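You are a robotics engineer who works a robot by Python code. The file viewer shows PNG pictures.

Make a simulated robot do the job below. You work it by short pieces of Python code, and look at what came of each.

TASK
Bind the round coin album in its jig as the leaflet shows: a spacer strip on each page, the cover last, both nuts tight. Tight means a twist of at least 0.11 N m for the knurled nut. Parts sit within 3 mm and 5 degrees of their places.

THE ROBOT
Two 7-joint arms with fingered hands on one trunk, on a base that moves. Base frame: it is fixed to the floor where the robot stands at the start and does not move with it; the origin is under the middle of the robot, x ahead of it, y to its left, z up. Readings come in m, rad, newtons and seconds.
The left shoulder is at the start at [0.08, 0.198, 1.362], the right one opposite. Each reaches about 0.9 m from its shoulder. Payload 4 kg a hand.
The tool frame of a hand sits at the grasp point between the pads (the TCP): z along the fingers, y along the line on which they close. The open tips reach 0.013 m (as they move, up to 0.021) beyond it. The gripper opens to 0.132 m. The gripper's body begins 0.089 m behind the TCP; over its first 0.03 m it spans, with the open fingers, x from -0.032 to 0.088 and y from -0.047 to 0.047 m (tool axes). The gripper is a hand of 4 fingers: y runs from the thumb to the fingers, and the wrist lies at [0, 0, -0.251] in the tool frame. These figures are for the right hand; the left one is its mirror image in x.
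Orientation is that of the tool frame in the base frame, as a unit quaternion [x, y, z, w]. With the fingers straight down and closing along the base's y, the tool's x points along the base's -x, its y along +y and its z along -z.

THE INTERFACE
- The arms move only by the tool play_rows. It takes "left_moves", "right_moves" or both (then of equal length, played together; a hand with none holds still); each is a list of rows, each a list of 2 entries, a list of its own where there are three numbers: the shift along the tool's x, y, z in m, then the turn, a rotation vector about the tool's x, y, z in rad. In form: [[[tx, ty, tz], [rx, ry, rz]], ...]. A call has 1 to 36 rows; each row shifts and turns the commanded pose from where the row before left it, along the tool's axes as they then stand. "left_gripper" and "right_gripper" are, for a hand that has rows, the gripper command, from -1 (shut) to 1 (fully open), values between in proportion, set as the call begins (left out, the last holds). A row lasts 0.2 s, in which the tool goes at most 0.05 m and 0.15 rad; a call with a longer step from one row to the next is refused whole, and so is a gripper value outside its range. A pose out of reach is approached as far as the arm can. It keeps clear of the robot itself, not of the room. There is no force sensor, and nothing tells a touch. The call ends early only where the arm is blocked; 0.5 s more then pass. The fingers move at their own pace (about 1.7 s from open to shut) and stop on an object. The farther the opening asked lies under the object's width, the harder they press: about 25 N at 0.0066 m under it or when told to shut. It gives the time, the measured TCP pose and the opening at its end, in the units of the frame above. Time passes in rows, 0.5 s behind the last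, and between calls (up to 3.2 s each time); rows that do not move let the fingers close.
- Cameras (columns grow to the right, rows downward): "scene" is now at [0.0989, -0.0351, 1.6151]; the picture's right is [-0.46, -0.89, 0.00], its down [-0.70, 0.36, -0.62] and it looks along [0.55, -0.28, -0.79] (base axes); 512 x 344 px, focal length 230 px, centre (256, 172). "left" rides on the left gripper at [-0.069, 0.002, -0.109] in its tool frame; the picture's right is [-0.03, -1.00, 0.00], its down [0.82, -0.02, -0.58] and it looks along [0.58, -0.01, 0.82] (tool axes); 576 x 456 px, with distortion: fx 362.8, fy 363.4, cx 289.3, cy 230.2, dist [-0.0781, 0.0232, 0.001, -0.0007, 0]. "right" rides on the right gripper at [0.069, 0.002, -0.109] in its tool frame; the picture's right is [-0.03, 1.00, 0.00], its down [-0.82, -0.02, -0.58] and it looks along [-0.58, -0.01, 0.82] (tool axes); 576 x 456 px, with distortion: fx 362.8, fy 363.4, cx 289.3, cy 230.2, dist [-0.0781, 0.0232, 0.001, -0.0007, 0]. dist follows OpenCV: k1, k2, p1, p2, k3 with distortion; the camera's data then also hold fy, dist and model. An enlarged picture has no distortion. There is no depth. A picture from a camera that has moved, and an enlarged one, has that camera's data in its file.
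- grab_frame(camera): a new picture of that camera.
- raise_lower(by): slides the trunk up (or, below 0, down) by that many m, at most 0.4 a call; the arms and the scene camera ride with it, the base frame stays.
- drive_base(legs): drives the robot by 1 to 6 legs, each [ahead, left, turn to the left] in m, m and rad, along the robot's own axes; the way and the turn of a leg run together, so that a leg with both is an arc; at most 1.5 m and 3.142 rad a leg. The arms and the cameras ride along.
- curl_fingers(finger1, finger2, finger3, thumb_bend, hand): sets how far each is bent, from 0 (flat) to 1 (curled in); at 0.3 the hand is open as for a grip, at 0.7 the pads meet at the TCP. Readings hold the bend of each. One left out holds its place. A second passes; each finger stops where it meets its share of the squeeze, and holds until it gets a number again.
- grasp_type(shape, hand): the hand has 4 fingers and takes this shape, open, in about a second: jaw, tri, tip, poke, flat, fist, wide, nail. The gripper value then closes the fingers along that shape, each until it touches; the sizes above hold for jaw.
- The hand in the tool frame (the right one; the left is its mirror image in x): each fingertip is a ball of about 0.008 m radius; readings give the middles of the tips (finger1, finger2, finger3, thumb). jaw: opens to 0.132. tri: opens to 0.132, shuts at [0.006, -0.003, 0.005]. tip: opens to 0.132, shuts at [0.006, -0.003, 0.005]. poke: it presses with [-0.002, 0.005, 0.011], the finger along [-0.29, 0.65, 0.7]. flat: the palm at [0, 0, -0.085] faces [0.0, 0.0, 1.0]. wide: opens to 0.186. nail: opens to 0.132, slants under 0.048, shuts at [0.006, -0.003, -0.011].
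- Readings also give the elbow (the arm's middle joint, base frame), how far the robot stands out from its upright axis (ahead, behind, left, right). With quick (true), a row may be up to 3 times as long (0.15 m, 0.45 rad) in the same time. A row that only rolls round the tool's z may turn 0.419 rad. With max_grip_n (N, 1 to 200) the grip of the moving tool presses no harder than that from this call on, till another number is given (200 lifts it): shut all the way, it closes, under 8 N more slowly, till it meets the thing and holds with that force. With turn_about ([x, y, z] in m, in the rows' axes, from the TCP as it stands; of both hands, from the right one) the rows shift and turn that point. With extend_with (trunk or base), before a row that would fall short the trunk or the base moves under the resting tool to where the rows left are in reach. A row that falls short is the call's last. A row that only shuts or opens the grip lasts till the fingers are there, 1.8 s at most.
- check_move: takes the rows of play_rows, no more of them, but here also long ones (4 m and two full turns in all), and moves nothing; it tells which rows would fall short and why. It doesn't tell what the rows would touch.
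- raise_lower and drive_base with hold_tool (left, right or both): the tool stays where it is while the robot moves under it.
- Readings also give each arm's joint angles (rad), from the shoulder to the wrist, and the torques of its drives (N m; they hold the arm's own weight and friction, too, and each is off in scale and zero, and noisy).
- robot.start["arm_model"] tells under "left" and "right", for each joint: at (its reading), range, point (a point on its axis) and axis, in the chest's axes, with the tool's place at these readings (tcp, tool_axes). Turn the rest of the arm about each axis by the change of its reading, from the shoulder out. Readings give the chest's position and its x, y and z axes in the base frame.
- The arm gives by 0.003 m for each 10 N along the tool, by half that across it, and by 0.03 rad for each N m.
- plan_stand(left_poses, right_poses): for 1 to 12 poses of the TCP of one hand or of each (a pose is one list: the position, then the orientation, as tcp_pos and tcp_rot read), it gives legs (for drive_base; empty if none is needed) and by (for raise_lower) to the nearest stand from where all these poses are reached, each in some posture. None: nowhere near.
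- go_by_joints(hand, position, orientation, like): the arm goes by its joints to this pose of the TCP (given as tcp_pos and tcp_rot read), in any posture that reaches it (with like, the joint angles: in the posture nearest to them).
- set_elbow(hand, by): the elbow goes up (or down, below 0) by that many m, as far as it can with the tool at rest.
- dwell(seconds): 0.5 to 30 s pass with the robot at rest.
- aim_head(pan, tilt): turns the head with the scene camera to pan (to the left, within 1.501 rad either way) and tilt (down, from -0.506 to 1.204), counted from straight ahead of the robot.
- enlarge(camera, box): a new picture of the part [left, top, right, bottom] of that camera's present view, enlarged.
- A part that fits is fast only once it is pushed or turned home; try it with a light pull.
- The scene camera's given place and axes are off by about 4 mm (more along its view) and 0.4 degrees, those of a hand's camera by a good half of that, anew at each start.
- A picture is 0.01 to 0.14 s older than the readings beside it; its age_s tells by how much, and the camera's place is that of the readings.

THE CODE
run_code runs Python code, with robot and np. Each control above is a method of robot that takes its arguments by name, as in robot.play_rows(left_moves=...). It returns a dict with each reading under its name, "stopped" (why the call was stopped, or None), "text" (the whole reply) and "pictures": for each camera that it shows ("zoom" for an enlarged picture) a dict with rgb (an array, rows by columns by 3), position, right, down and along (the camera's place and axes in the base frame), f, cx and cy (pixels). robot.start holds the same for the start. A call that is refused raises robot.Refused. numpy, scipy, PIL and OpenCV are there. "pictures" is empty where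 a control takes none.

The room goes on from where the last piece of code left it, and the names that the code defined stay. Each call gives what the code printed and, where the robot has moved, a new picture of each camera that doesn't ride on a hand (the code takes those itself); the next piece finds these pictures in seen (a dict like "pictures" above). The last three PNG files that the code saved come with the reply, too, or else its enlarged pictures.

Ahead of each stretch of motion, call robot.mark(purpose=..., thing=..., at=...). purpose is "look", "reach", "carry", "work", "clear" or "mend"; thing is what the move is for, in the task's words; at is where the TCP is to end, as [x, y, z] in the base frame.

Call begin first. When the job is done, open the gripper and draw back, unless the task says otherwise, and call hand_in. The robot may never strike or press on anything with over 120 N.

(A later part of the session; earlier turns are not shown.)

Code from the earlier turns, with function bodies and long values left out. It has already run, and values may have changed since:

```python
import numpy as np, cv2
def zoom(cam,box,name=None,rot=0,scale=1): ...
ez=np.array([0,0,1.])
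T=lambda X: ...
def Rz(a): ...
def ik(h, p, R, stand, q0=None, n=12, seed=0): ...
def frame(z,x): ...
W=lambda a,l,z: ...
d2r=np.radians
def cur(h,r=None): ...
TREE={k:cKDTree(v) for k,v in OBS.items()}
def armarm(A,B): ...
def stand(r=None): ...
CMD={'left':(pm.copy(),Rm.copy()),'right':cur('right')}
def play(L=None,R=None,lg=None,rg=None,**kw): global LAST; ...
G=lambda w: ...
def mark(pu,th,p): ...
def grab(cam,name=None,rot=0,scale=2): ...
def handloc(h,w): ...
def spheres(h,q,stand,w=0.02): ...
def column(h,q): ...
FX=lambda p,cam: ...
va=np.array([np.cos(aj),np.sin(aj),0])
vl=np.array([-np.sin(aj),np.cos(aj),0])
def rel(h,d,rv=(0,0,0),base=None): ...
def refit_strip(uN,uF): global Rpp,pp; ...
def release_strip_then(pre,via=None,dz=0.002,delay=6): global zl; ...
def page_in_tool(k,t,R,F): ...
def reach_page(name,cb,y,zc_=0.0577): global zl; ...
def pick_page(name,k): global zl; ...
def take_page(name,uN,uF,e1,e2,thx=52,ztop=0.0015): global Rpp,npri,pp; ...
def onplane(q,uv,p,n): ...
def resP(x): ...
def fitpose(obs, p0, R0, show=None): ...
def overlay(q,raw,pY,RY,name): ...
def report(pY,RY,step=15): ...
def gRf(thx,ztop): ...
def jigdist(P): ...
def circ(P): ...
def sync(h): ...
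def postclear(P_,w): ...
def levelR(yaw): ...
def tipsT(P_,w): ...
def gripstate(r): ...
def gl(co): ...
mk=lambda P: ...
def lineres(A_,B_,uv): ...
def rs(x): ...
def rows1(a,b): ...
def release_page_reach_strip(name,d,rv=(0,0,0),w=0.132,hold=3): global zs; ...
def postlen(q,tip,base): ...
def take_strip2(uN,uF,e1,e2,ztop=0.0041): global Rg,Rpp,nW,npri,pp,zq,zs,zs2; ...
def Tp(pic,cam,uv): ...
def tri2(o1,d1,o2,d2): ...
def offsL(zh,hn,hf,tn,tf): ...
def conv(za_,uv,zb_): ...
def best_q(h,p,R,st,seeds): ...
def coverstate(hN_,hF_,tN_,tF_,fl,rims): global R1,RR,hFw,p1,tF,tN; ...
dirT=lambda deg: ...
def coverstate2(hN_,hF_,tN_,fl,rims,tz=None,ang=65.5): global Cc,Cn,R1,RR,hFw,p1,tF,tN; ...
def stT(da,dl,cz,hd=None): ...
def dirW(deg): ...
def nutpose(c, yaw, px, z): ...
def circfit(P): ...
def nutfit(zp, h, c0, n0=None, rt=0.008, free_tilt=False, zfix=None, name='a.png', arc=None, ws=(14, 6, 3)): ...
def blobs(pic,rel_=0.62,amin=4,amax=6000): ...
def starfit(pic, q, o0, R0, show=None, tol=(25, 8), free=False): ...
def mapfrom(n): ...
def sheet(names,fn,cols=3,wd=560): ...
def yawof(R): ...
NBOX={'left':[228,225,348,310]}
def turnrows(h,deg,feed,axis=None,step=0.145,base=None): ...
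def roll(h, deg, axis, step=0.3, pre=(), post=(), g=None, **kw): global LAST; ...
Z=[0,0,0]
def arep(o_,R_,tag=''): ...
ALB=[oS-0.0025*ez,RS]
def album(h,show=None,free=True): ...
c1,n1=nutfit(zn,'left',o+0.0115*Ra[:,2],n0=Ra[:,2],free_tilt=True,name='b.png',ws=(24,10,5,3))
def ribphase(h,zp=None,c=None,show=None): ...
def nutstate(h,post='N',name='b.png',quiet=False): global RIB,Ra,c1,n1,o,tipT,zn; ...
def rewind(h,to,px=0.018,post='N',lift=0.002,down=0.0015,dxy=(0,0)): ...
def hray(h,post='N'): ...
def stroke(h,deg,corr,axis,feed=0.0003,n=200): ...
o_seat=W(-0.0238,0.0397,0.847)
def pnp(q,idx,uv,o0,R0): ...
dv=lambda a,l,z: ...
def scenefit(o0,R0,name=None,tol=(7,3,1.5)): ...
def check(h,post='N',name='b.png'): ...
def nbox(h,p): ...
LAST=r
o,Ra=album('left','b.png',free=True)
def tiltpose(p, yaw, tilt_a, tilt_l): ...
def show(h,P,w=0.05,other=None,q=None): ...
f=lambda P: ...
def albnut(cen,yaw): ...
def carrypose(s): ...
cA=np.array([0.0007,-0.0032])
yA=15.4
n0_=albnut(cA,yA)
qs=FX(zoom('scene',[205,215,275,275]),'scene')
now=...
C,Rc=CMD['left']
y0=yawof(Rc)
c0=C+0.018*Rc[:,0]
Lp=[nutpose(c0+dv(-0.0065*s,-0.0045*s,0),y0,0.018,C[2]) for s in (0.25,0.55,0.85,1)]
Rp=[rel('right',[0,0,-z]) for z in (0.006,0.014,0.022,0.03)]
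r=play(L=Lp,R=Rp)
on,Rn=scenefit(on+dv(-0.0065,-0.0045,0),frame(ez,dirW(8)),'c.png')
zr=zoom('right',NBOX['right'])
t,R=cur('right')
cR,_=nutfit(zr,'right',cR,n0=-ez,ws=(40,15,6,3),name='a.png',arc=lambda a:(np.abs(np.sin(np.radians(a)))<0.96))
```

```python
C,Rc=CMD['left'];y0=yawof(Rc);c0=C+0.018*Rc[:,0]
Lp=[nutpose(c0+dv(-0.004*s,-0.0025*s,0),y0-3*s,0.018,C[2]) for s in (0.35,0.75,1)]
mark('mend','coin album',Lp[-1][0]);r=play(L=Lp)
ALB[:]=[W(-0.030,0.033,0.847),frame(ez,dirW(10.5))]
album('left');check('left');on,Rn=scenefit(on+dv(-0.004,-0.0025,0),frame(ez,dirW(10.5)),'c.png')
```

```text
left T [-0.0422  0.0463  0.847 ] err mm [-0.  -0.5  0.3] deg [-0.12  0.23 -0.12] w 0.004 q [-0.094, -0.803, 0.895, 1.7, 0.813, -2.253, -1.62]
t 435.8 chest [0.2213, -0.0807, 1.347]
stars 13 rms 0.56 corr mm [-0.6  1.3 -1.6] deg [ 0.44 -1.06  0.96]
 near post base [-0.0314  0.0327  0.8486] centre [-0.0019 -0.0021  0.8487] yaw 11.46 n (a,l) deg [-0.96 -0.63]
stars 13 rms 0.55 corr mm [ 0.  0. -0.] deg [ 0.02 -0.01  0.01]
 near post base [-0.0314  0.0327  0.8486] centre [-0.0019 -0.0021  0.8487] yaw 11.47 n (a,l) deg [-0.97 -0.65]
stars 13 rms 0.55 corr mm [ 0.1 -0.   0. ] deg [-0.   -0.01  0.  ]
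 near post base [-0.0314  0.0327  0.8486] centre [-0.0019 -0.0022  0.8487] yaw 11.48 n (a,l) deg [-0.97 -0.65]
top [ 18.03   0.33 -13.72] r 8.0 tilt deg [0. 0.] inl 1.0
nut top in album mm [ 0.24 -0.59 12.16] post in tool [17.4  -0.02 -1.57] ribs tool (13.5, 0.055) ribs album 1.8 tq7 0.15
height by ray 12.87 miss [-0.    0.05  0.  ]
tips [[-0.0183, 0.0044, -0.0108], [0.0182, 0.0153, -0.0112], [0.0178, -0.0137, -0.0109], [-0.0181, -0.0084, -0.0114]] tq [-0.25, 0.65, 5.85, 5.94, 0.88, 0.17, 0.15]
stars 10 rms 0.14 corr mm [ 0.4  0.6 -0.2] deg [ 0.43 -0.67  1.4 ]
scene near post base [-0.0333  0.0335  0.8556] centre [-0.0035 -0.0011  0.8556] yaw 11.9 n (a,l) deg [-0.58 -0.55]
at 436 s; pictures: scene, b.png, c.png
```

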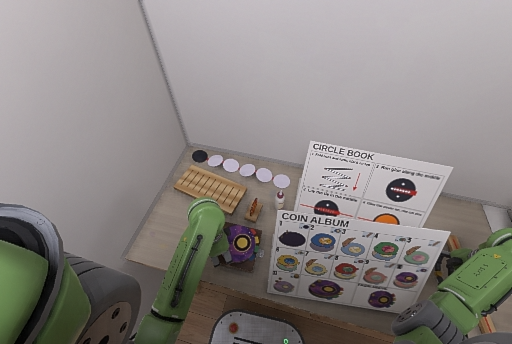

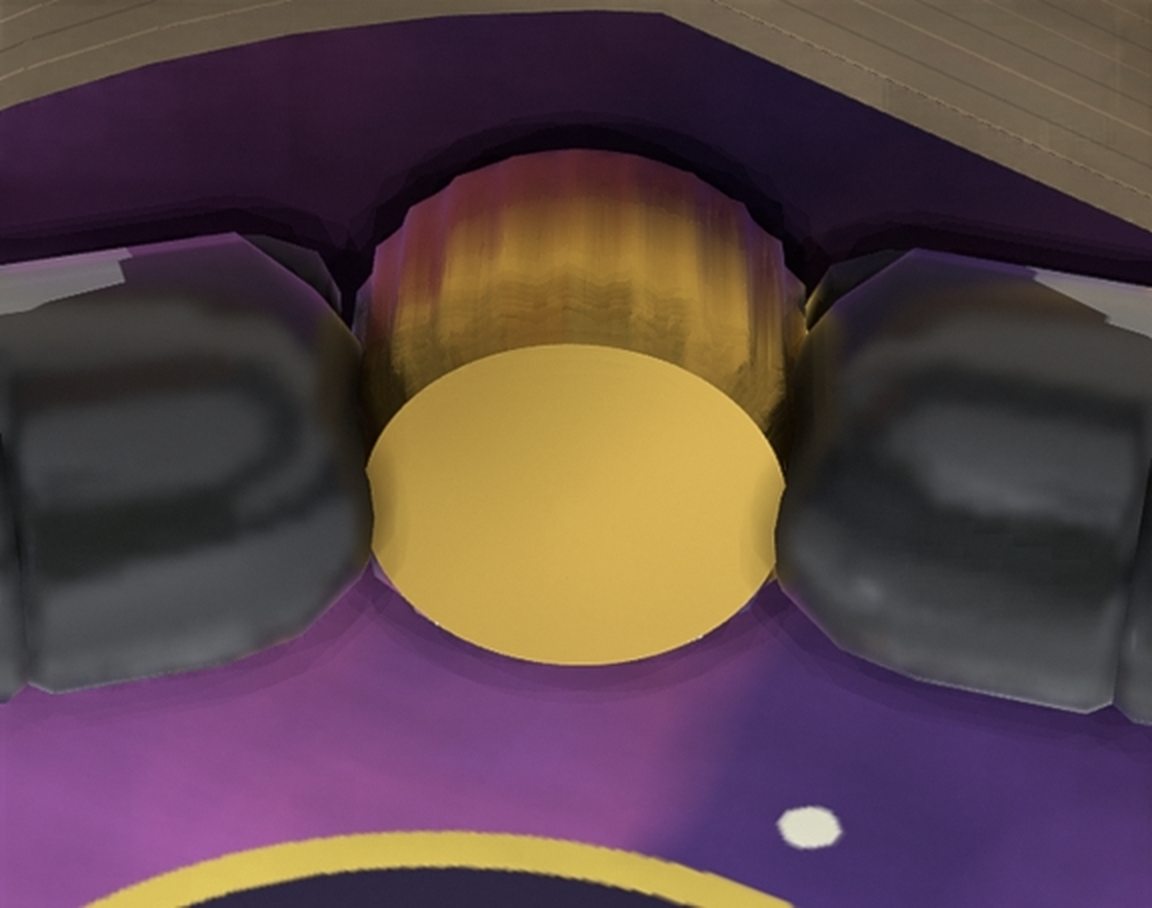

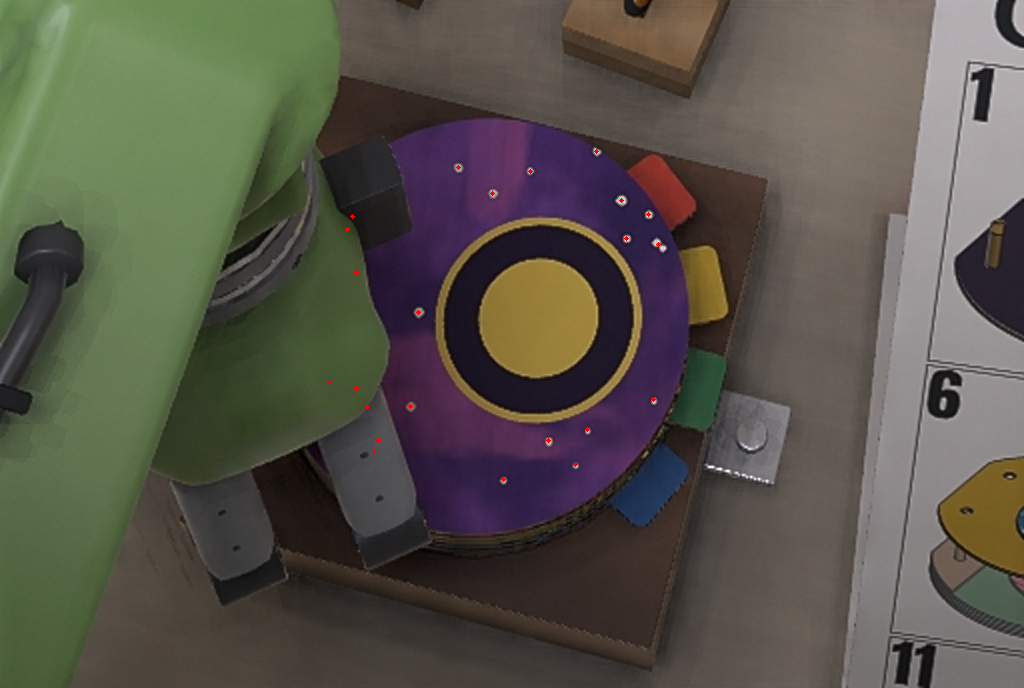

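```python
C,Rc=CMD['left'];y0=yawof(Rc);c0=C+0.018*Rc[:,0];t0=T(c0);print(t0)
a0=np.arctan2(t0[1],t0[0]);r0=np.hypot(*t0[:2]);a1=np.arctan2(0.0402,-0.0218);r1=np.hypot(0.0402,0.0218)
Lp=[]
for s in (0.12,0.32,0.55,0.77,0.93,1):
    a=a0+(a1-a0)*s;rr0=r0+(r1-r0)*s;Lp.append(nutpose(W(rr0*np.cos(a),rr0*np.sin(a),0),y0-11*s,0.018,C[2]+0.0004))
Lp.append((Lp[-1][0]-0.0008*ez,Lp[-1][1]))
mark('mend','coin album',Lp[-1][0]);r=play(L=Lp)
ALB[:]=[W(-0.022,0.040,0.847),frame(ez,dirW(2))]
album('left');check('left');on,Rn=scenefit(W(-0.0248,0.0401,0.854),frame(ez,dirW(yawof(ALB[1]))),'c.png')
```

```text
[-0.0311  0.0326  0.8467]
left T [-0.0292  0.0575  0.8469] err mm [1.2 0.9 0.6] deg [-0.32 -0.02 -0.05] w 0.004 q [-0.052, -0.749, 0.871, 1.688, 0.831, -2.276, -1.838]
t 437.2 chest [0.2211, -0.0808, 1.347]
stars 14 rms 0.27 corr mm [-1.8 -0.2 -1.6] deg [ 1.31 -0.31  0.16]
 near post base [-0.0226  0.0417  0.8485] centre [0.0009 0.0026 0.8477] yaw 2.15 n (a,l) deg [-0.26 -1.32]
stars 14 rms 0.27 corr mm [0. 0. 0.] deg [ 0.01 -0.01  0.01]
 near post base [-0.0226  0.0417  0.8485] centre [0.0009 0.0026 0.8477] yaw 2.16 n (a,l) deg [-0.27 -1.33]
stars 14 rms 0.27 corr mm [-0.  0. -0.] deg [-0. -0.  0.]
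 near post base [-0.0226  0.0417  0.8485] centre [0.0009 0.0026 0.8477] yaw 2.16 n (a,l) deg [-0.27 -1.33]
top [ 17.89   1.44 -13.62] r 8.0 tilt deg [0. 0.] inl 0.99
nut top in album mm [ 0.36 -0.49 12.09] post in tool [17.01  1.37 -1.55] ribs tool (13.7, 0.047) ribs album 3.7 tq7 0.25
height by ray 12.72 miss [ 0.   -0.12 -0.  ]
tips [[-0.0183, 0.0044, -0.0108], [0.0174, 0.0156, -0.0108], [0.0179, -0.0126, -0.0114], [-0.0181, -0.0084, -0.0114]] tq [-0.33, 2.37, 6.84, 6.63, 0.06, 0.48, 0.25]
stars 10 rms 0.15 corr mm [-0.5  1.   0.2] deg [ 1.24 -0.31  0.04]
scene near post base [-0.0256  0.0408  0.8542] centre [-0.0021  0.0017  0.8534] yaw 2.2 n (a,l) deg [-0.26 -1.25]
at 437 s; pictures: scene, b.png, c.png
```

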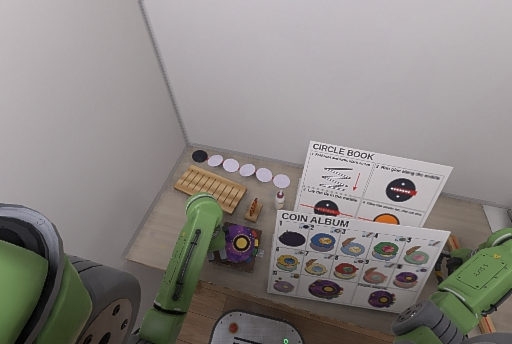

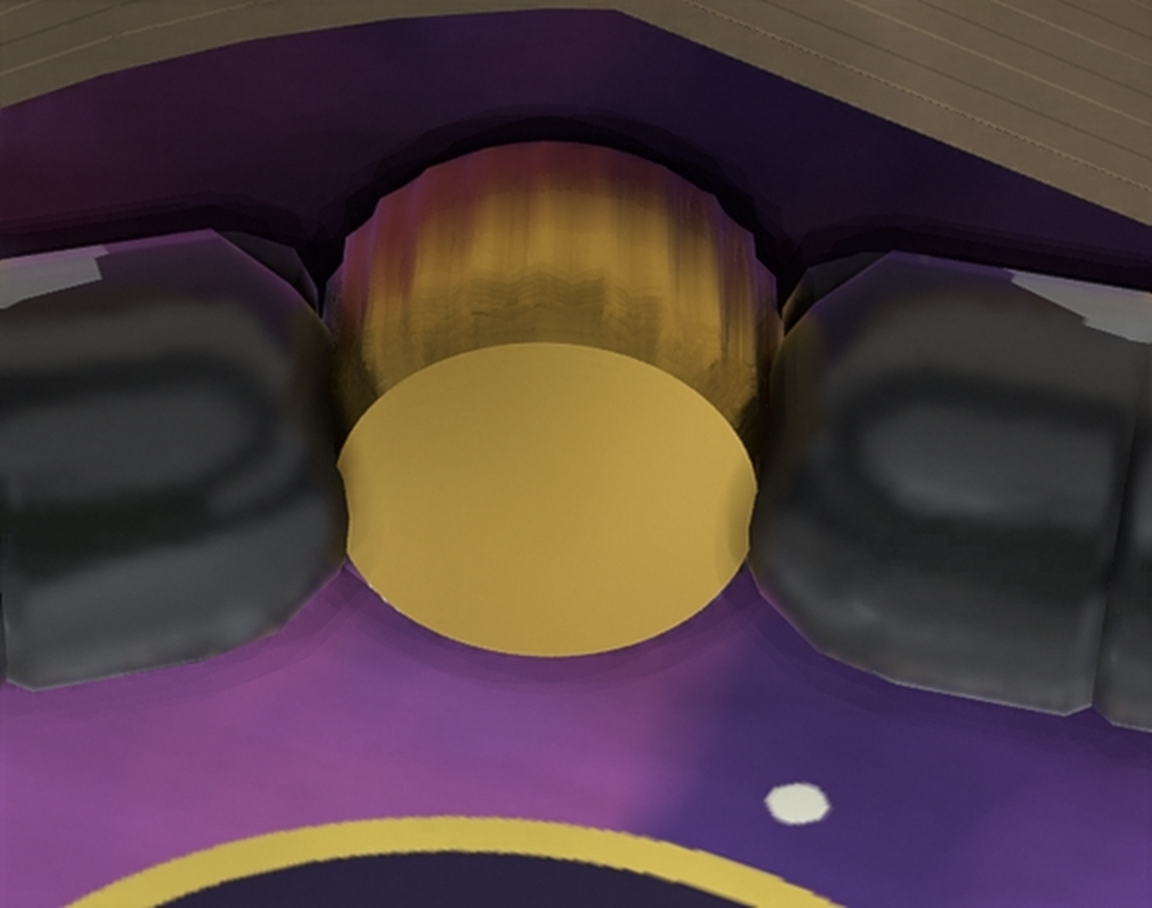

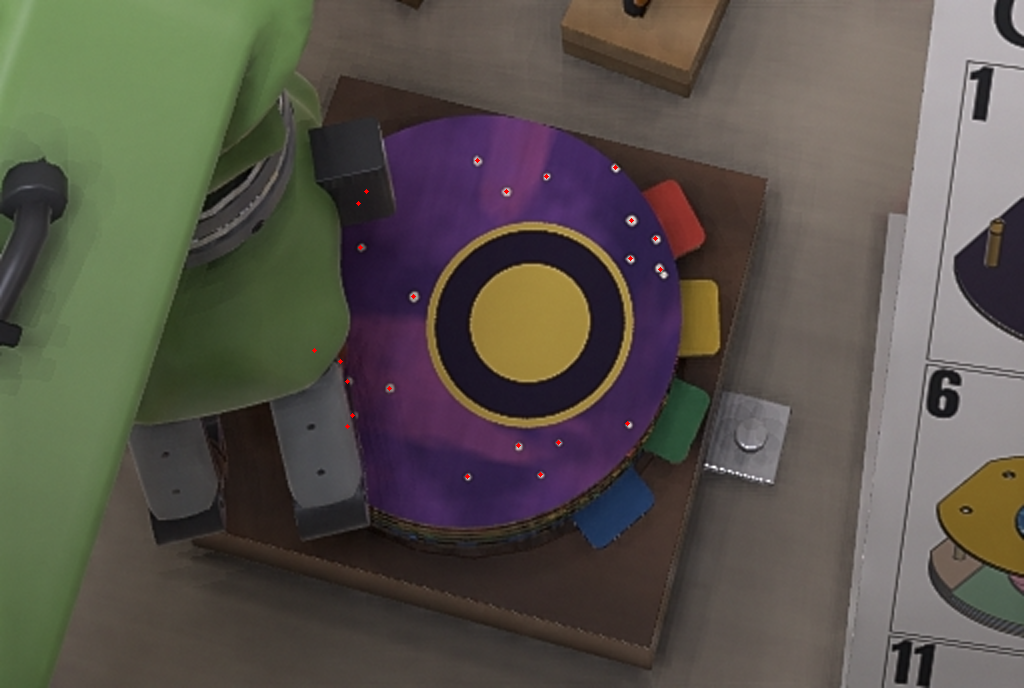

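```python
C,Rc=CMD['left']
Lp=[(C+dv(*d),Rc) for d in [(0.0004,-0.0012,0.0002),(0.0008,-0.0025,0.0002),(0.0008,-0.0025,-0.0007),(0.0008,-0.0025,-0.0014)]]
mark('mend','coin album',Lp[-1][0]);r=play(L=Lp)
ALB[:]=[W(-0.022,0.0395,0.847),frame(ez,dirW(1.5))]
album('left');check('left');on,Rn=scenefit(W(-0.0248,0.039,0.853),frame(ez,dirW(yawof(ALB[1]))),'c.png')
```

```text
left T [-0.029   0.055   0.8444] err mm [ 0.7  1.1 -0.5] deg [-0.26  0.22 -0.05] w 0.004 q [-0.061, -0.742, 0.866, 1.681, 0.824, -2.267, -1.834]
t 438.3 chest [0.221, -0.0807, 1.347]
stars 12 rms 0.25 corr mm [-0.4  0.4  0.2] deg [ 0.3   0.55 -1.07]
 near post base [-0.0225  0.0397  0.8468] centre [-0.0002 -0.0001  0.8463] yaw 0.43 n (a,l) deg [ 0.55 -0.29]
stars 13 rms 0.24 corr mm [ 0. -0.  0.] deg [-0.01  0.   -0.01]
 near post base [-0.0225  0.0397  0.8467] centre [-0.0002 -0.0001  0.8463] yaw 0.42 n (a,l) deg [ 0.55 -0.28]
stars 12 rms 0.25 corr mm [-0. -0. -0.] deg [ 0.    0.01 -0.01]
 near post base [-0.0225  0.0397  0.8468] centre [-0.0002 -0.0001  0.8463] yaw 0.41 n (a,l) deg [ 0.56 -0.28]
top [ 17.27   1.08 -14.37] r 8.0 tilt deg [0. 0.] inl 0.99
nut top in album mm [ 0.37 -0.45 12.09] post in tool [16.56  1.23 -2.29] ribs tool (14.0, 0.055) ribs album 2.2 tq7 0.18
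height by ray 12.7 miss [-0.   -0.12  0.  ]
tips [[-0.0183, 0.0044, -0.0108], [0.0174, 0.0156, -0.0108], [0.0186, -0.0134, -0.0105], [-0.0181, -0.0084, -0.0114]] tq [-0.37, 1.65, 6.75, 6.8, 0.58, 0.69, 0.18]
stars 11 rms 0.14 corr mm [ 0.4  0.4 -0.4] deg [ 0.5   0.06 -0.03]
scene near post base [-0.0245  0.0395  0.8526] centre [-0.0023 -0.0004  0.8522] yaw 0.38 n (a,l) deg [ 0.06 -0.5 ]
at 438 s; pictures: scene, b.png, c.png
```

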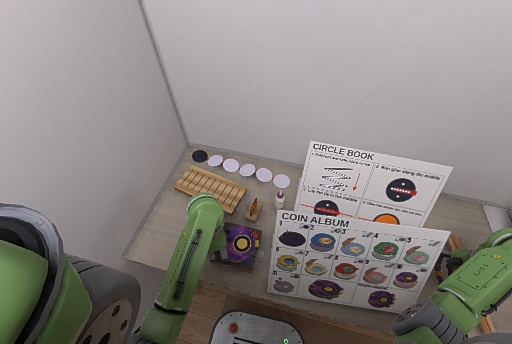

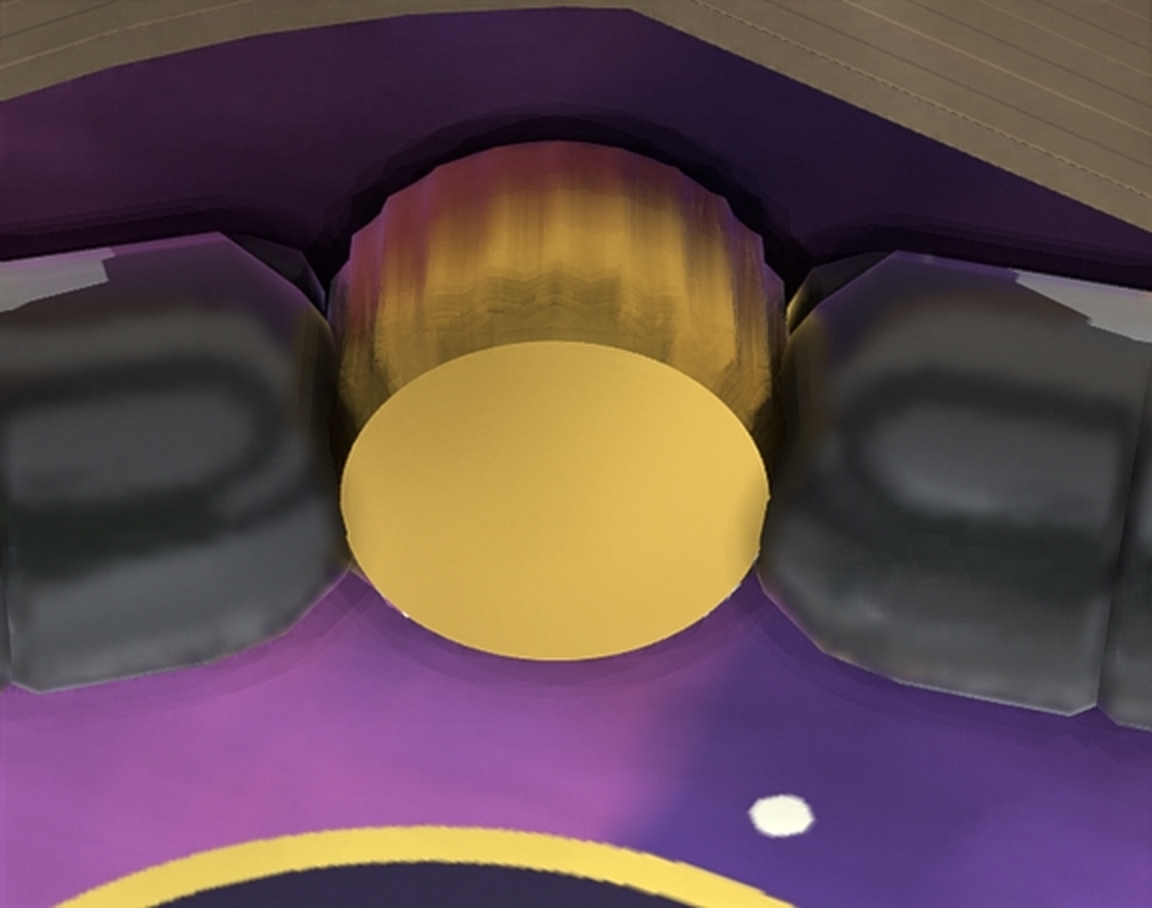

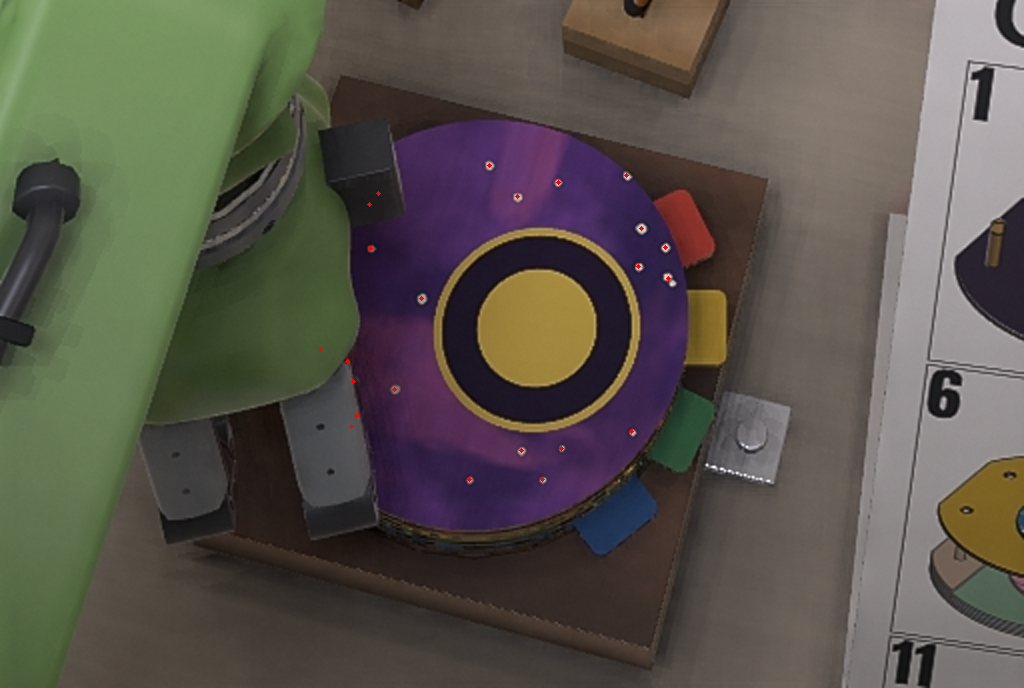

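```python
st=stand();PNw=W(-0.022,0.040,0.847);PFw=W(0.022,0.040,0.847)
def nailloc(h,w=0.027):
    sg=1 if h=='right' else -1
    loc=[(0,0,-0.16,0.04),(0,0,-0.135,0.045),(0,0,-0.11,0.048),(sg*0.069,0,-0.115,0.022),(sg*0.05,0,-0.13,0.02),(-sg*0.04,0,-0.11,0.018),(-sg*0.04,0,-0.13,0.018)]
    K=np.array([[w/2+0.008,-0.0105,0.008],[w/2+0.031,-0.019,0.0095],[w/2+0.04,-0.048,0.0105],[0.035,-0.09,0.011]]);F=[K[0]]
    for a,b in zip(K[:-1],K[1:]):F+=[a+(b-a)*i/5 for i in range(1,6)]
    for x in(-0.018,0.018):
        for y in(-1,1):loc+=[(x,y*f[0],f[1],f[2]) for f in F]
    return np.array(loc)
def leftsweep(post,px,yaws):
    q=np.array(LAST['left_joint angles']);out=[];qs_=[]
    for y in yaws:
        p,R=nutpose(post,y,px,0.846);q=q.copy();q[6]=-0.75+d2r(y);s=ik('left',p,R,st,q0=q);q=s[0][0];S=spheres('left',q,st,0.03)[:30];L_=nailloc('left')
        out.append(np.vstack([S,np.c_[p+L_[:,:3]@R.T,L_[:,3]]]));qs_.append(q)
    return np.vstack(out),qs_
SW={'N far -55..20':leftsweep(PNw,0.018,[-55,-35,-15,5,20]),'N far 20..55':leftsweep(PNw,0.018,[35,55]),'N near 125..215':leftsweep(PNw,-0.018,[125,150,180,215]),'F near -55..55':leftsweep(PFw,-0.018,[-55,-25,0,25,55]),'F far 125..215':leftsweep(PFw,0.018,[125,150,180,215])}
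for k,v in SW.items():print(k,np.round(v[1][0],2),np.round(v[1][-1],2),{n_:round(float((t.query(v[0][:,:3])[0]-v[0][:,3]).min()),3) for n_,t in TREE.items() if n_ in('coin','rack','leaf','bottle')})
def holdpose(x):   # contact a,l ; tilt ; azimuth of the wrist ; roll
    a,l,ti,az,ro=x;z=-(np.sin(d2r(ti))*dirW(az)+np.cos(d2r(ti))*ez);R=frame(z,ez)@Rz(d2r(ro));L_=handloc('right',0.0);P=L_[:,:3]@R.T;i=np.argmin(P[:,2]-L_[:,3])
    return W(a,l,0.847+L_[i,3])-P[i],R,i
qH=np.array([-0.9,-1.0,1.3,1.7,1.2,2.0,-1.0])
def holdeval(x,keys,full=False):
    p,R,i=holdpose(x);s=ik('right',p,R,st,q0=qH)
    if not s:return -1 if not full else None
    q=s[0][0];S=spheres('right',q,st,0.0);d={k:float((TREE[k].query(S[:,:3])[0]-S[:,3]).min()) for k in('leaf','table')}
    for k in (SW if full else keys):d[k]=armarm(S,SW[k][0])
    d['col']=column('right',q);d['tip']=0.05 if handloc('right',0.0)[i,2]>0 else -0.02
    return (d,q) if full else min(d.values())
from scipy.optimize import differential_evolution
for keys in (['N far -55..20','F far 125..215'],['N near 125..215','F far 125..215']):
    f=differential_evolution(lambda x:-holdeval(x,keys)+max(0,np.hypot(x[0],x[1])-0.042),[(-0.03,0.03),(-0.045,-0.015),(20,65),(170,260),(-180,180)],popsize=8,maxiter=22,seed=1,polish=False)
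    d,q=holdeval(f.x,keys,True);print(keys,np.round(f.x,3),{k:round(v,3) for k,v in d.items()},np.round(q,2))
```

```text
N far -55..20 [-0.06 -0.76  0.87  1.7   0.82 -2.27 -1.7 ] [-0.15 -0.8   0.9   1.69  0.8  -2.24 -0.32] {'leaf': 0.09, 'coin': 0.095, 'bottle': 0.176, 'rack': 0.091}
N far 20..55 [-0.16 -0.78  0.88  1.7   0.81 -2.26 -0.03] [-0.18 -0.77  0.9   1.67  0.81 -2.25  0.33] {'leaf': 0.078, 'coin': 0.077, 'bottle': 0.164, 'rack': 0.099}
N near 125..215 [-0.06 -0.76  0.87  1.7   0.82 -2.27  1.44] [-0.16 -0.98  1.21  1.46  0.7  -2.08  3.  ] {'leaf': 0.091, 'coin': 0.084, 'bottle': 0.162, 'rack': 0.091}
F near -55..55 [-0.15 -0.54  0.89  1.47  0.83 -2.29 -1.59] [-0.06 -0.57  0.92  1.45  0.82 -2.28  0.22] {'leaf': 0.087, 'coin': 0.032, 'bottle': 0.12, 'rack': 0.041}
F far 125..215 [-0.15 -0.54  0.89  1.47  0.83 -2.29  1.55] [-0.07 -0.59  1.01  1.37  0.8  -2.23  3.  ] {'leaf': 0.087, 'coin': 0.035, 'bottle': 0.099, 'rack': 0.041}
['N far -55..20', 'F far 125..215'] [ -0.001  -0.043  39.34  188.248  89.628] {'leaf': 0.013, 'table': 0.047, 'N far -55..20': 0.007, 'N far 20..55': -0.028, 'N near 125..215': 0.003, 'F near -55..55': 0.005, 'F far 125..215': 0.004, 'col': 0.048, 'tip': 0.05} [-1.14 -0.46  0.51  1.74  2.04  1.7   0.5 ]
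['N near 125..215', 'F far 125..215'] [ -0.022  -0.035  22.991 217.707  77.843] {'leaf': -0.007, 'table': 0.047, 'N far -55..20': -0.012, 'N far 20..55': -0.029, 'N near 125..215': -0.008, 'F near -55..55': -0.008, 'F far 125..215': -0.009, 'col': 0.051, 'tip': 0.05} [-0.89 -0.48  0.68  1.67  2.48  1.79 -0.5 ]
at 438 s; pictures: none, as the robot has not moved
```

```python
def who(S,B):
    D=np.linalg.norm(S[:,None,:3]-B[None,:,:3],axis=2)-S[:,None,3]-B[None,:,3];i,j=np.unravel_index(D.argmin(),D.shape);return int(i),int(j%101),T(S[i,:3]),T(B[j,:3])
qH=np.array([-1.1,-0.46,0.5,1.74,2.0,1.5,0.5]);RES={}
for keys in (['N far -55..20','F far 125..215'],['N far -55..20'],['F far 125..215'],['F near -55..55'],['N near 125..215']):
    f=differential_evolution(lambda x:-holdeval(x,keys)+max(0,np.hypot(x[0],x[1])-0.05),[(-0.05,0.02),(-0.05,-0.01),(30,80),(165,225),(30,180)],popsize=8,maxiter=20,seed=2,polish=False)
    d,q=holdeval(f.x,keys,True);print(keys,np.round(f.x,3),{k:round(v,3) for k,v in d.items()},np.round(q,2));RES[tuple(keys)]=f.x
    S=spheres('right',q,st,0.0);print('   ',[who(S,SW[k][0]) for k in keys])
```

```text
['N far -55..20', 'F far 125..215'] [ -0.001  -0.048  41.393 188.061  85.758] {'leaf': 0.01, 'table': 0.047, 'N far -55..20': 0.01, 'N far 20..55': -0.024, 'N near 125..215': 0.009, 'F near -55..55': 0.007, 'F far 125..215': 0.007, 'col': 0.048, 'tip': 0.05} [-1.15 -0.49  0.51  1.73  2.02  1.66  0.48]
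    [(36, 33, array([-0.0891, -0.0379,  0.9605]), array([-0.1038,  0.0102,  0.961 ])), (42, 47, array([ 0.011 , -0.0441,  0.8884]), array([ 0.0264, -0.0243,  0.894 ]))]
['N far -55..20'] [ -0.015  -0.048  37.936 191.81   86.528] {'leaf': 0.014, 'table': 0.047, 'N far -55..20': 0.013, 'N far 20..55': -0.022, 'N near 125..215': 0.006, 'F near -55..55': 0.004, 'F far 125..215': 0.004, 'col': 0.048, 'tip': 0.05} [-1.14 -0.52  0.54  1.77  2.09  1.68  0.4 ]
    [(36, 33, array([-0.0971, -0.0419,  0.9656]), array([-0.1038,  0.0102,  0.961 ]))]
['F far 125..215'] [ -0.043  -0.026  41.252 201.698  86.104] {'leaf': 0.027, 'table': 0.047, 'N far -55..20': -0.016, 'N far 20..55': -0.026, 'N near 125..215': -0.009, 'F near -55..55': 0.012, 'F far 125..215': 0.012, 'col': 0.046, 'tip': 0.05} [-1.23 -0.56  0.51  1.8   2.12  1.54  0.41]
    [(42, 79, array([-0.032 , -0.0191,  0.8885]), array([-0.0048, -0.0063,  0.894 ]))]
['F near -55..55'] [ -0.044  -0.026  41.774 197.151  87.983] {'leaf': 0.036, 'table': 0.047, 'N far -55..20': -0.016, 'N far 20..55': -0.025, 'N near 125..215': -0.009, 'F near -55..55': 0.013, 'F far 125..215': 0.013, 'col': 0.044, 'tip': 0.05} [-1.28 -0.53  0.5   1.77  2.03  1.63  0.51]
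    [(42, 95, array([-0.0325, -0.0207,  0.8886]), array([-0.0012, -0.0202,  0.894 ]))]
['N near 125..215'] [ -0.009  -0.05   41.773 186.99   87.746] {'leaf': 0.016, 'table': 0.047, 'N far -55..20': 0.008, 'N far 20..55': -0.023, 'N near 125..215': 0.011, 'F near -55..55': 0.008, 'F far 125..215': 0.008, 'col': 0.047, 'tip': 0.05} [-1.19 -0.5   0.51  1.74  1.98  1.7   0.55]
    [(35, 35, array([-0.0841, -0.0362,  0.9455]), array([-0.0695,  0.0067,  0.956 ]))]
at 438 s; pictures: none, as the robot has not moved
```

```python
def rewind(h,to,px,lift=0.002,zt_=-0.0008,w=0.026):
    m=(c1+tipT)/2;deg=yawof(CMD[h][1])-to;dz=tipT[2]-zt_
    return roll(h,deg,[px,0,0],step=0.28,pre=[Z,[m[0]-px,m[1],-lift]],post=[[0,0,lift+dz]],g=G(w),max_grip_n=200,quick=True)
r=rewind('left',58,0.0183)
check('left');grab('left','a.png',0,2);
```

```text
left t 441.8 yaw 57.8 err mm [ 0.2  0.7 -1.8] deg [ 0.07  0.15 -0.21] tips [[0.0186, 0.0215, -0.0107], [0.0167, -0.0219, -0.0113]] q7 0.3 tq [-0.05, 0.0, 0.16]
stars 15 rms 0.66 corr mm [-1.2 -0.6  0.4] deg [-0.02 -0.47  0.29]
 near post base [-0.0236  0.039   0.8464] centre [-0.0011 -0.0007  0.8462] yaw 0.69 n (a,l) deg [ 0.09 -0.27]
stars 15 rms 0.64 corr mm [0. 0. 0.] deg [-0. -0. -0.]
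 near post base [-0.0236  0.039   0.8464] centre [-0.0011 -0.0007  0.8462] yaw 0.69 n (a,l) deg [ 0.09 -0.27]
top [ 19.2   -1.16 -12.99] r 8.0 tilt deg [-0. -0.] inl 0.95
nut top in album mm [ 0.64  1.17 11.2 ] post in tool [17.92 -1.08 -1.79] ribs tool (14.2, 0.054) ribs album 2.1 tq7 0.16
height by ray 12.69 miss [-0.   -0.05 -0.  ]
tips [[-0.0176, 0.0216, -0.0103], [0.0186, 0.0215, -0.0107], [0.0167, -0.0219, -0.0113], [-0.0187, -0.0213, -0.0105]] tq [-0.75, 0.61, 6.9, 6.76, -0.05, 0.0, 0.16]
at 442 s; pictures: scene, b.png, a.png
```

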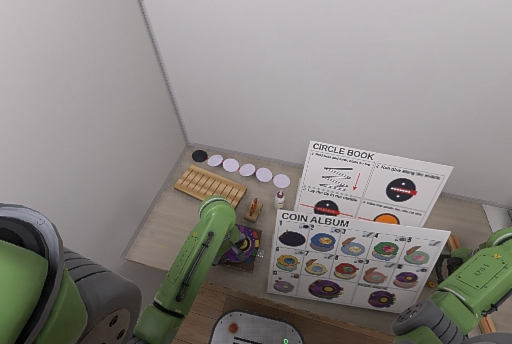

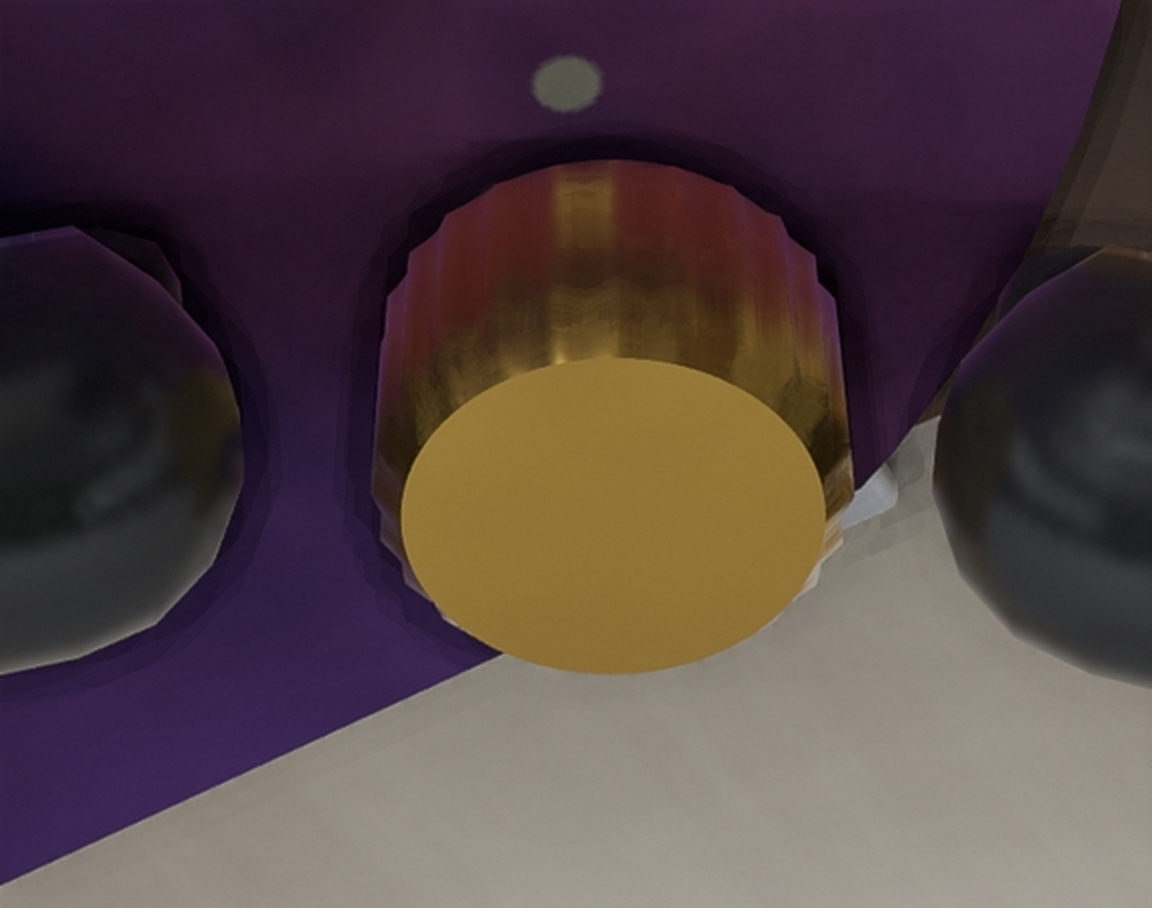

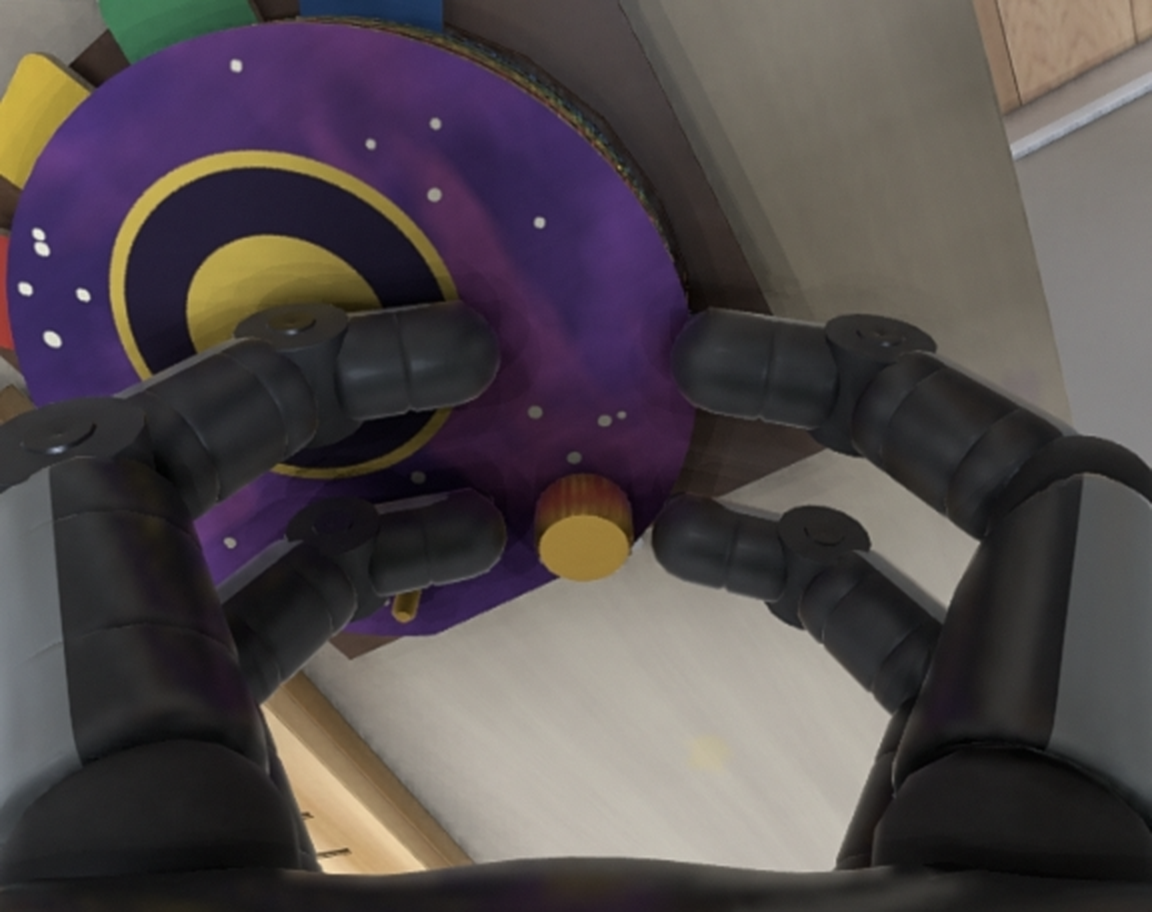

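```python
def shut(h,n=8,f=5):
    mark('reach','knurled nut',CMD[h][0]);return play(**{h[0].upper():[CMD[h]]*n,h[0]+'g':-1},max_grip_n=f)
r=shut('left',7)
check('left');
```

```text
left T [-0.0323  0.0234  0.8444] err mm [ 0.1  0.8 -2. ] deg [ 0.07  0.15 -0.36] w 0.0031 q [-0.19, -0.939, 1.19, 1.45, 0.723, -2.107, 0.298]
t 444.8 chest [0.2213, -0.0791, 1.3449]
stars 14 rms 0.71 corr mm [ 0.3  0.1 -0.1] deg [ 0.03 -0.01  0.04]
 near post base [-0.0233  0.0392  0.8464] centre [-0.0008 -0.0005  0.8462] yaw 0.74 n (a,l) deg [ 0.08 -0.3 ]
stars 13 rms 0.7 corr mm [-0. -0. -0.] deg [-0.02  0.    0.01]
 near post base [-0.0234  0.0392  0.8464] centre [-0.0008 -0.0005  0.8462] yaw 0.74 n (a,l) deg [ 0.08 -0.27]
top [ 19.54  -0.96 -13.24] r 8.0 tilt deg [-0. -0.] inl 0.89
nut top in album mm [ 0.7   1.2  11.16] post in tool [18.2  -0.9  -2.06] ribs tool (14.3, 0.057) ribs album 2.4 tq7 0.25
height by ray 12.71 miss [-0.   -0.03 -0.  ]
tips [[-0.0174, 0.0033, -0.0112], [0.0183, 0.0142, -0.0117], [0.0175, -0.0161, -0.012], [-0.0179, -0.0073, -0.0108]] tq [-0.38, 0.95, 7.66, 6.57, 0.03, -0.04, 0.25]
at 445 s; pictures: scene, b.png
```

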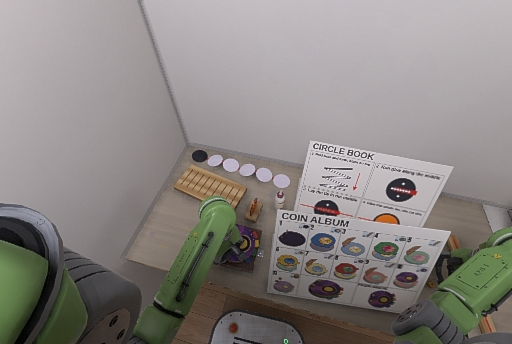

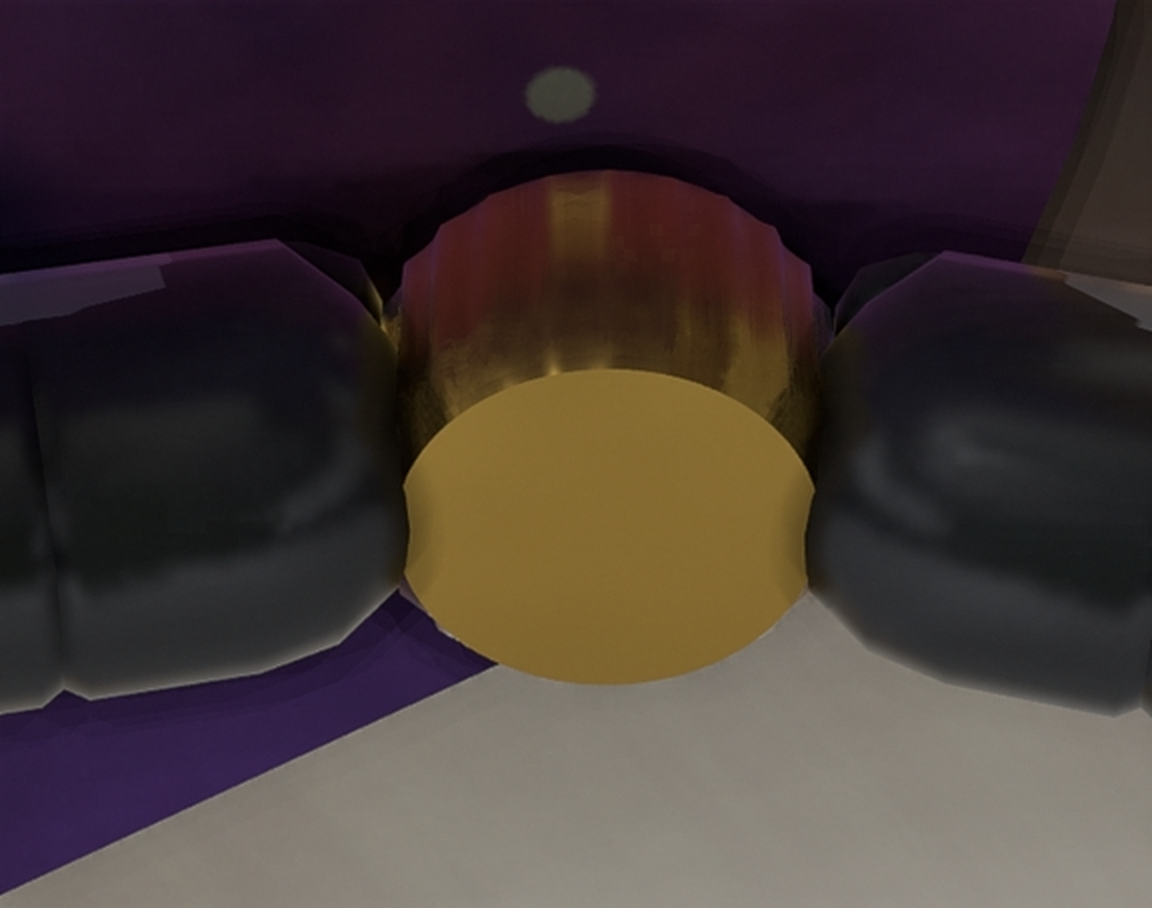

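```python
import io,contextlib
def qcheck(h,post='N',name='b.png'):
    with contextlib.redirect_stdout(io.StringIO()):
        album(h,free=True);u=nutstate(h,post,name);hr=hray(h,post)
    n=ALB[1][:,2];s=dict(yaw=round(yawof(cur(h)[1]),1),ay=round(yawof(ALB[1]),2),tilt=np.round(np.degrees([n@va,n@vl]),2),top=np.round(c1*1e3,2),post=np.round(tipT*1e3,2),hd=round(u[2]*1e3,2),hr=round(hr*1e3,2),rt=RIB[0],ra=round((RIB[0]-np.degrees(np.arctan2(Ra[1,0],Ra[0,0])))%15,1),tq=LAST[h+'_joint torques'][2:])
    print(' '.join(f'{k} {v}' for k,v in s.items()));return s
def turnchk(h,degs,post='N',feed=0,step=0.145,**kw):
    s0=qcheck(h,post);ax=(c1+tipT)/2
    for dg in degs:
        with contextlib.redirect_stdout(io.StringIO()):r=roll(h,dg,ax,step=step,pre=[[0,0,feed]] if feed else [],**kw)
        s=qcheck(h,post)
        if r['stopped']:print('STOPPED',r['stopped']);return False
        if abs(s['top'][0]-s0['top'][0])>1.8 or abs(s['ay']-s0['ay'])>2 or np.abs(s['tilt']).max()>1.6:print('CHANGE');return False
    return True
turnchk('left',[40,40,40])
```

```text
yaw 57.6 ay 0.73 tilt [ 0.07 -0.3 ] top [ 19.53  -0.96 -13.25] post [18.23 -0.86 -2.05] hd 11.2 hr 12.7 rt 14.2 ra 2.3 tq [7.66, 6.57, 0.03, -0.04, 0.25]
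yaw 17.7 ay 0.11 tilt [ 0.82 -0.54] top [ 18.94  -1.13 -13.47] post [18.22 -1.15 -1.81] hd 11.66 hr 12.4 rt 7.4 ra 4.8 tq [7.1, 7.11, 0.33, 0.14, 0.12]
yaw -22.0 ay 0.2 tilt [ 0.88 -0.54] top [ 18.7   -1.1  -13.65] post [18.03 -1.03 -1.88] hd 11.79 hr 12.26 rt 6.0 ra 13.2 tq [6.71, 6.49, 0.02, 0.04, 0.19]
yaw -62.6 ay -1.71 tilt [ 0.56 -0.58] top [ 18.85  -1.15 -13.31] post [18.17 -1.04 -1.47] hd 11.85 hr 12.48 rt 4.8 ra 5.7 tq [7.09, 6.8, 0.21, -0.04, 0.21]
CHANGE
at 449 s; pictures: scene, b.png
```

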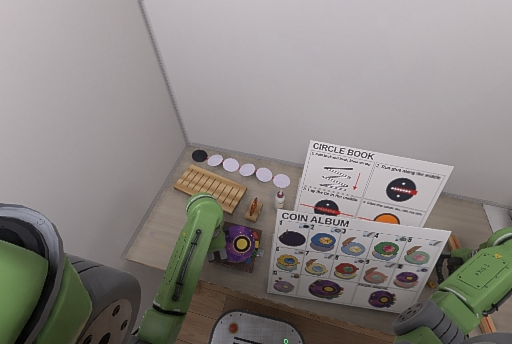

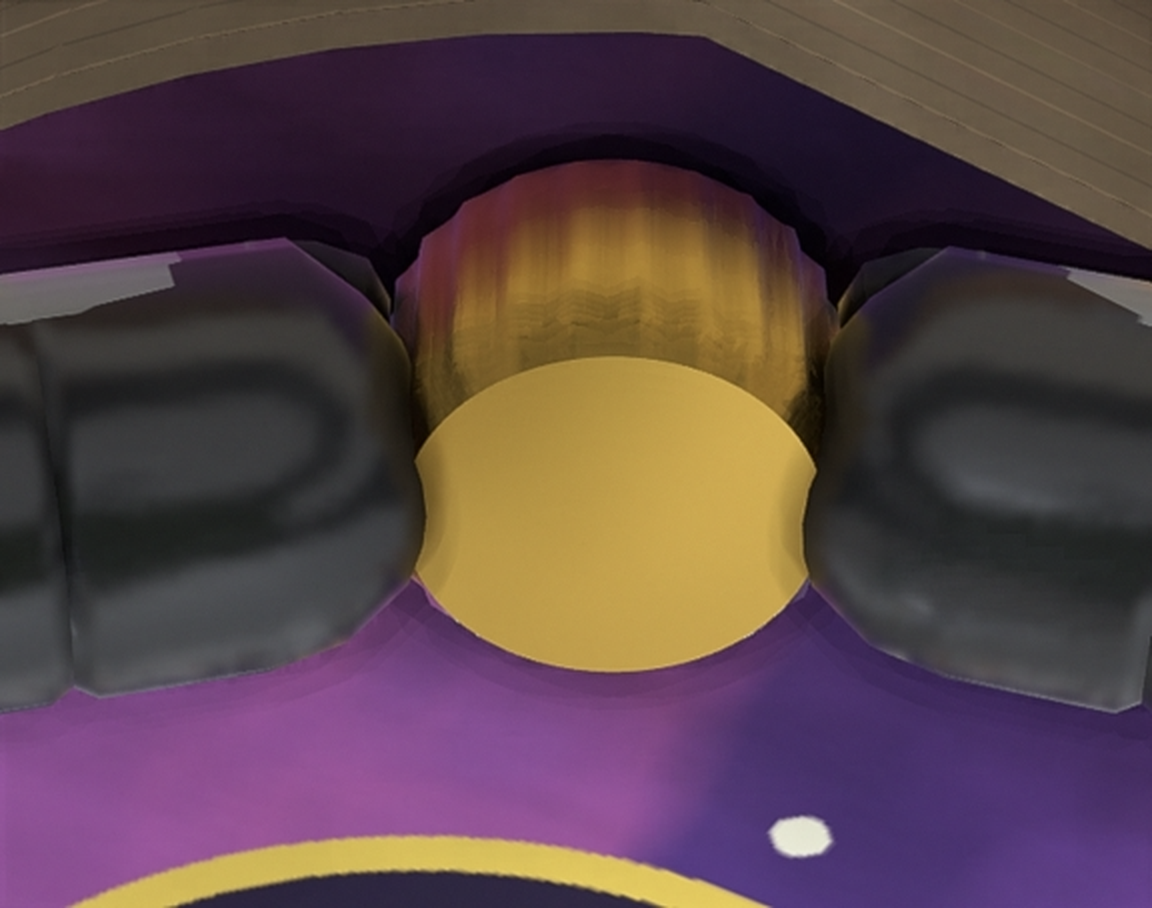

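```python
def cycle(h,px,post,y0,y1,zt_,f=5.5,nseg=2,w=0.024,hold=6):
    with contextlib.redirect_stdout(io.StringIO()):r=rewind(h,y0,px,zt_=zt_,w=w)
    if r['stopped']:print('STOPPED',r['stopped']);return False
    s0=qcheck(h,post);m=(c1+tipT)/2;ztop=zt_-0.0119 if False else None
    if abs(m[0]-px)>0.0012 or abs(m[1])>0.002 or abs((c1[2]+HD[0])-zt_)>0.0008:
        p=rel(h,[m[0]-px,m[1],c1[2]+HD[0]-zt_]);mark('reach','knurled nut',p[0])
        with contextlib.redirect_stdout(io.StringIO()):play(**{h[0].upper():[p]})
        print('corrected');s0=qcheck(h,post);m=(c1+tipT)/2
        if abs(m[0]-px)>0.0015 or c1[2]+HD[0]<zt_-0.0009:print('OFF');return False
    prev=s0
    for k in range(nseg):
        with contextlib.redirect_stdout(io.StringIO()):r=roll(h,(y0-y1)/nseg,m,step=0.145,pre=[Z]*hold if k==0 else [],g=-1,max_grip_n=f)
        s=qcheck(h,post)
        if r['stopped']:print('STOPPED',r['stopped']);return False
        if abs(s['top'][0]-s0['top'][0])>2.0 or abs(s['ay'])>3.5 or np.abs(s['tilt']).max()>1.6:print('CHANGE');return False
    HD[0]=s['hd']*1e-3;print('t',LAST['time']);return True
HD=[0.01185]
cycle('left',0.0185,'N',61,-62,-0.0012)
```

```text
yaw 60.9 ay -1.3 tilt [ 0.07 -0.3 ] top [ 19.53  -1.16 -12.14] post [18.18 -1.07 -1.25] hd 10.89 hr 12.44 rt 7.6 ra 5.4 tq [7.35, 6.78, 0.13, -0.17, 0.18]
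corrected
yaw 60.8 ay -1.25 tilt [ 0.09 -0.36] top [ 19.22   0.95 -13.25] post [17.82  0.98 -2.43] hd 10.81 hr 12.41 rt 7.7 ra 5.6 tq [7.27, 7.08, -0.02, -0.02, 0.18]
yaw -0.8 ay -1.04 tilt [ 0.38 -0.42] top [ 18.4    0.88 -14.16] post [18.01  1.04 -2.29] hd 11.87 hr 12.25 rt 7.1 ra 6.9 tq [7.09, 6.48, 0.16, -0.11, 0.21]
yaw -62.2 ay -1.85 tilt [ 0.44 -0.75] top [ 18.33   0.68 -14.2 ] post [17.87  0.83 -2.56] hd 11.65 hr 11.91 rt 6.1 ra 6.5 tq [6.68, 6.91, -0.14, 0.01, 0.23]
t 459.7
at 460 s; pictures: scene, b.png
```

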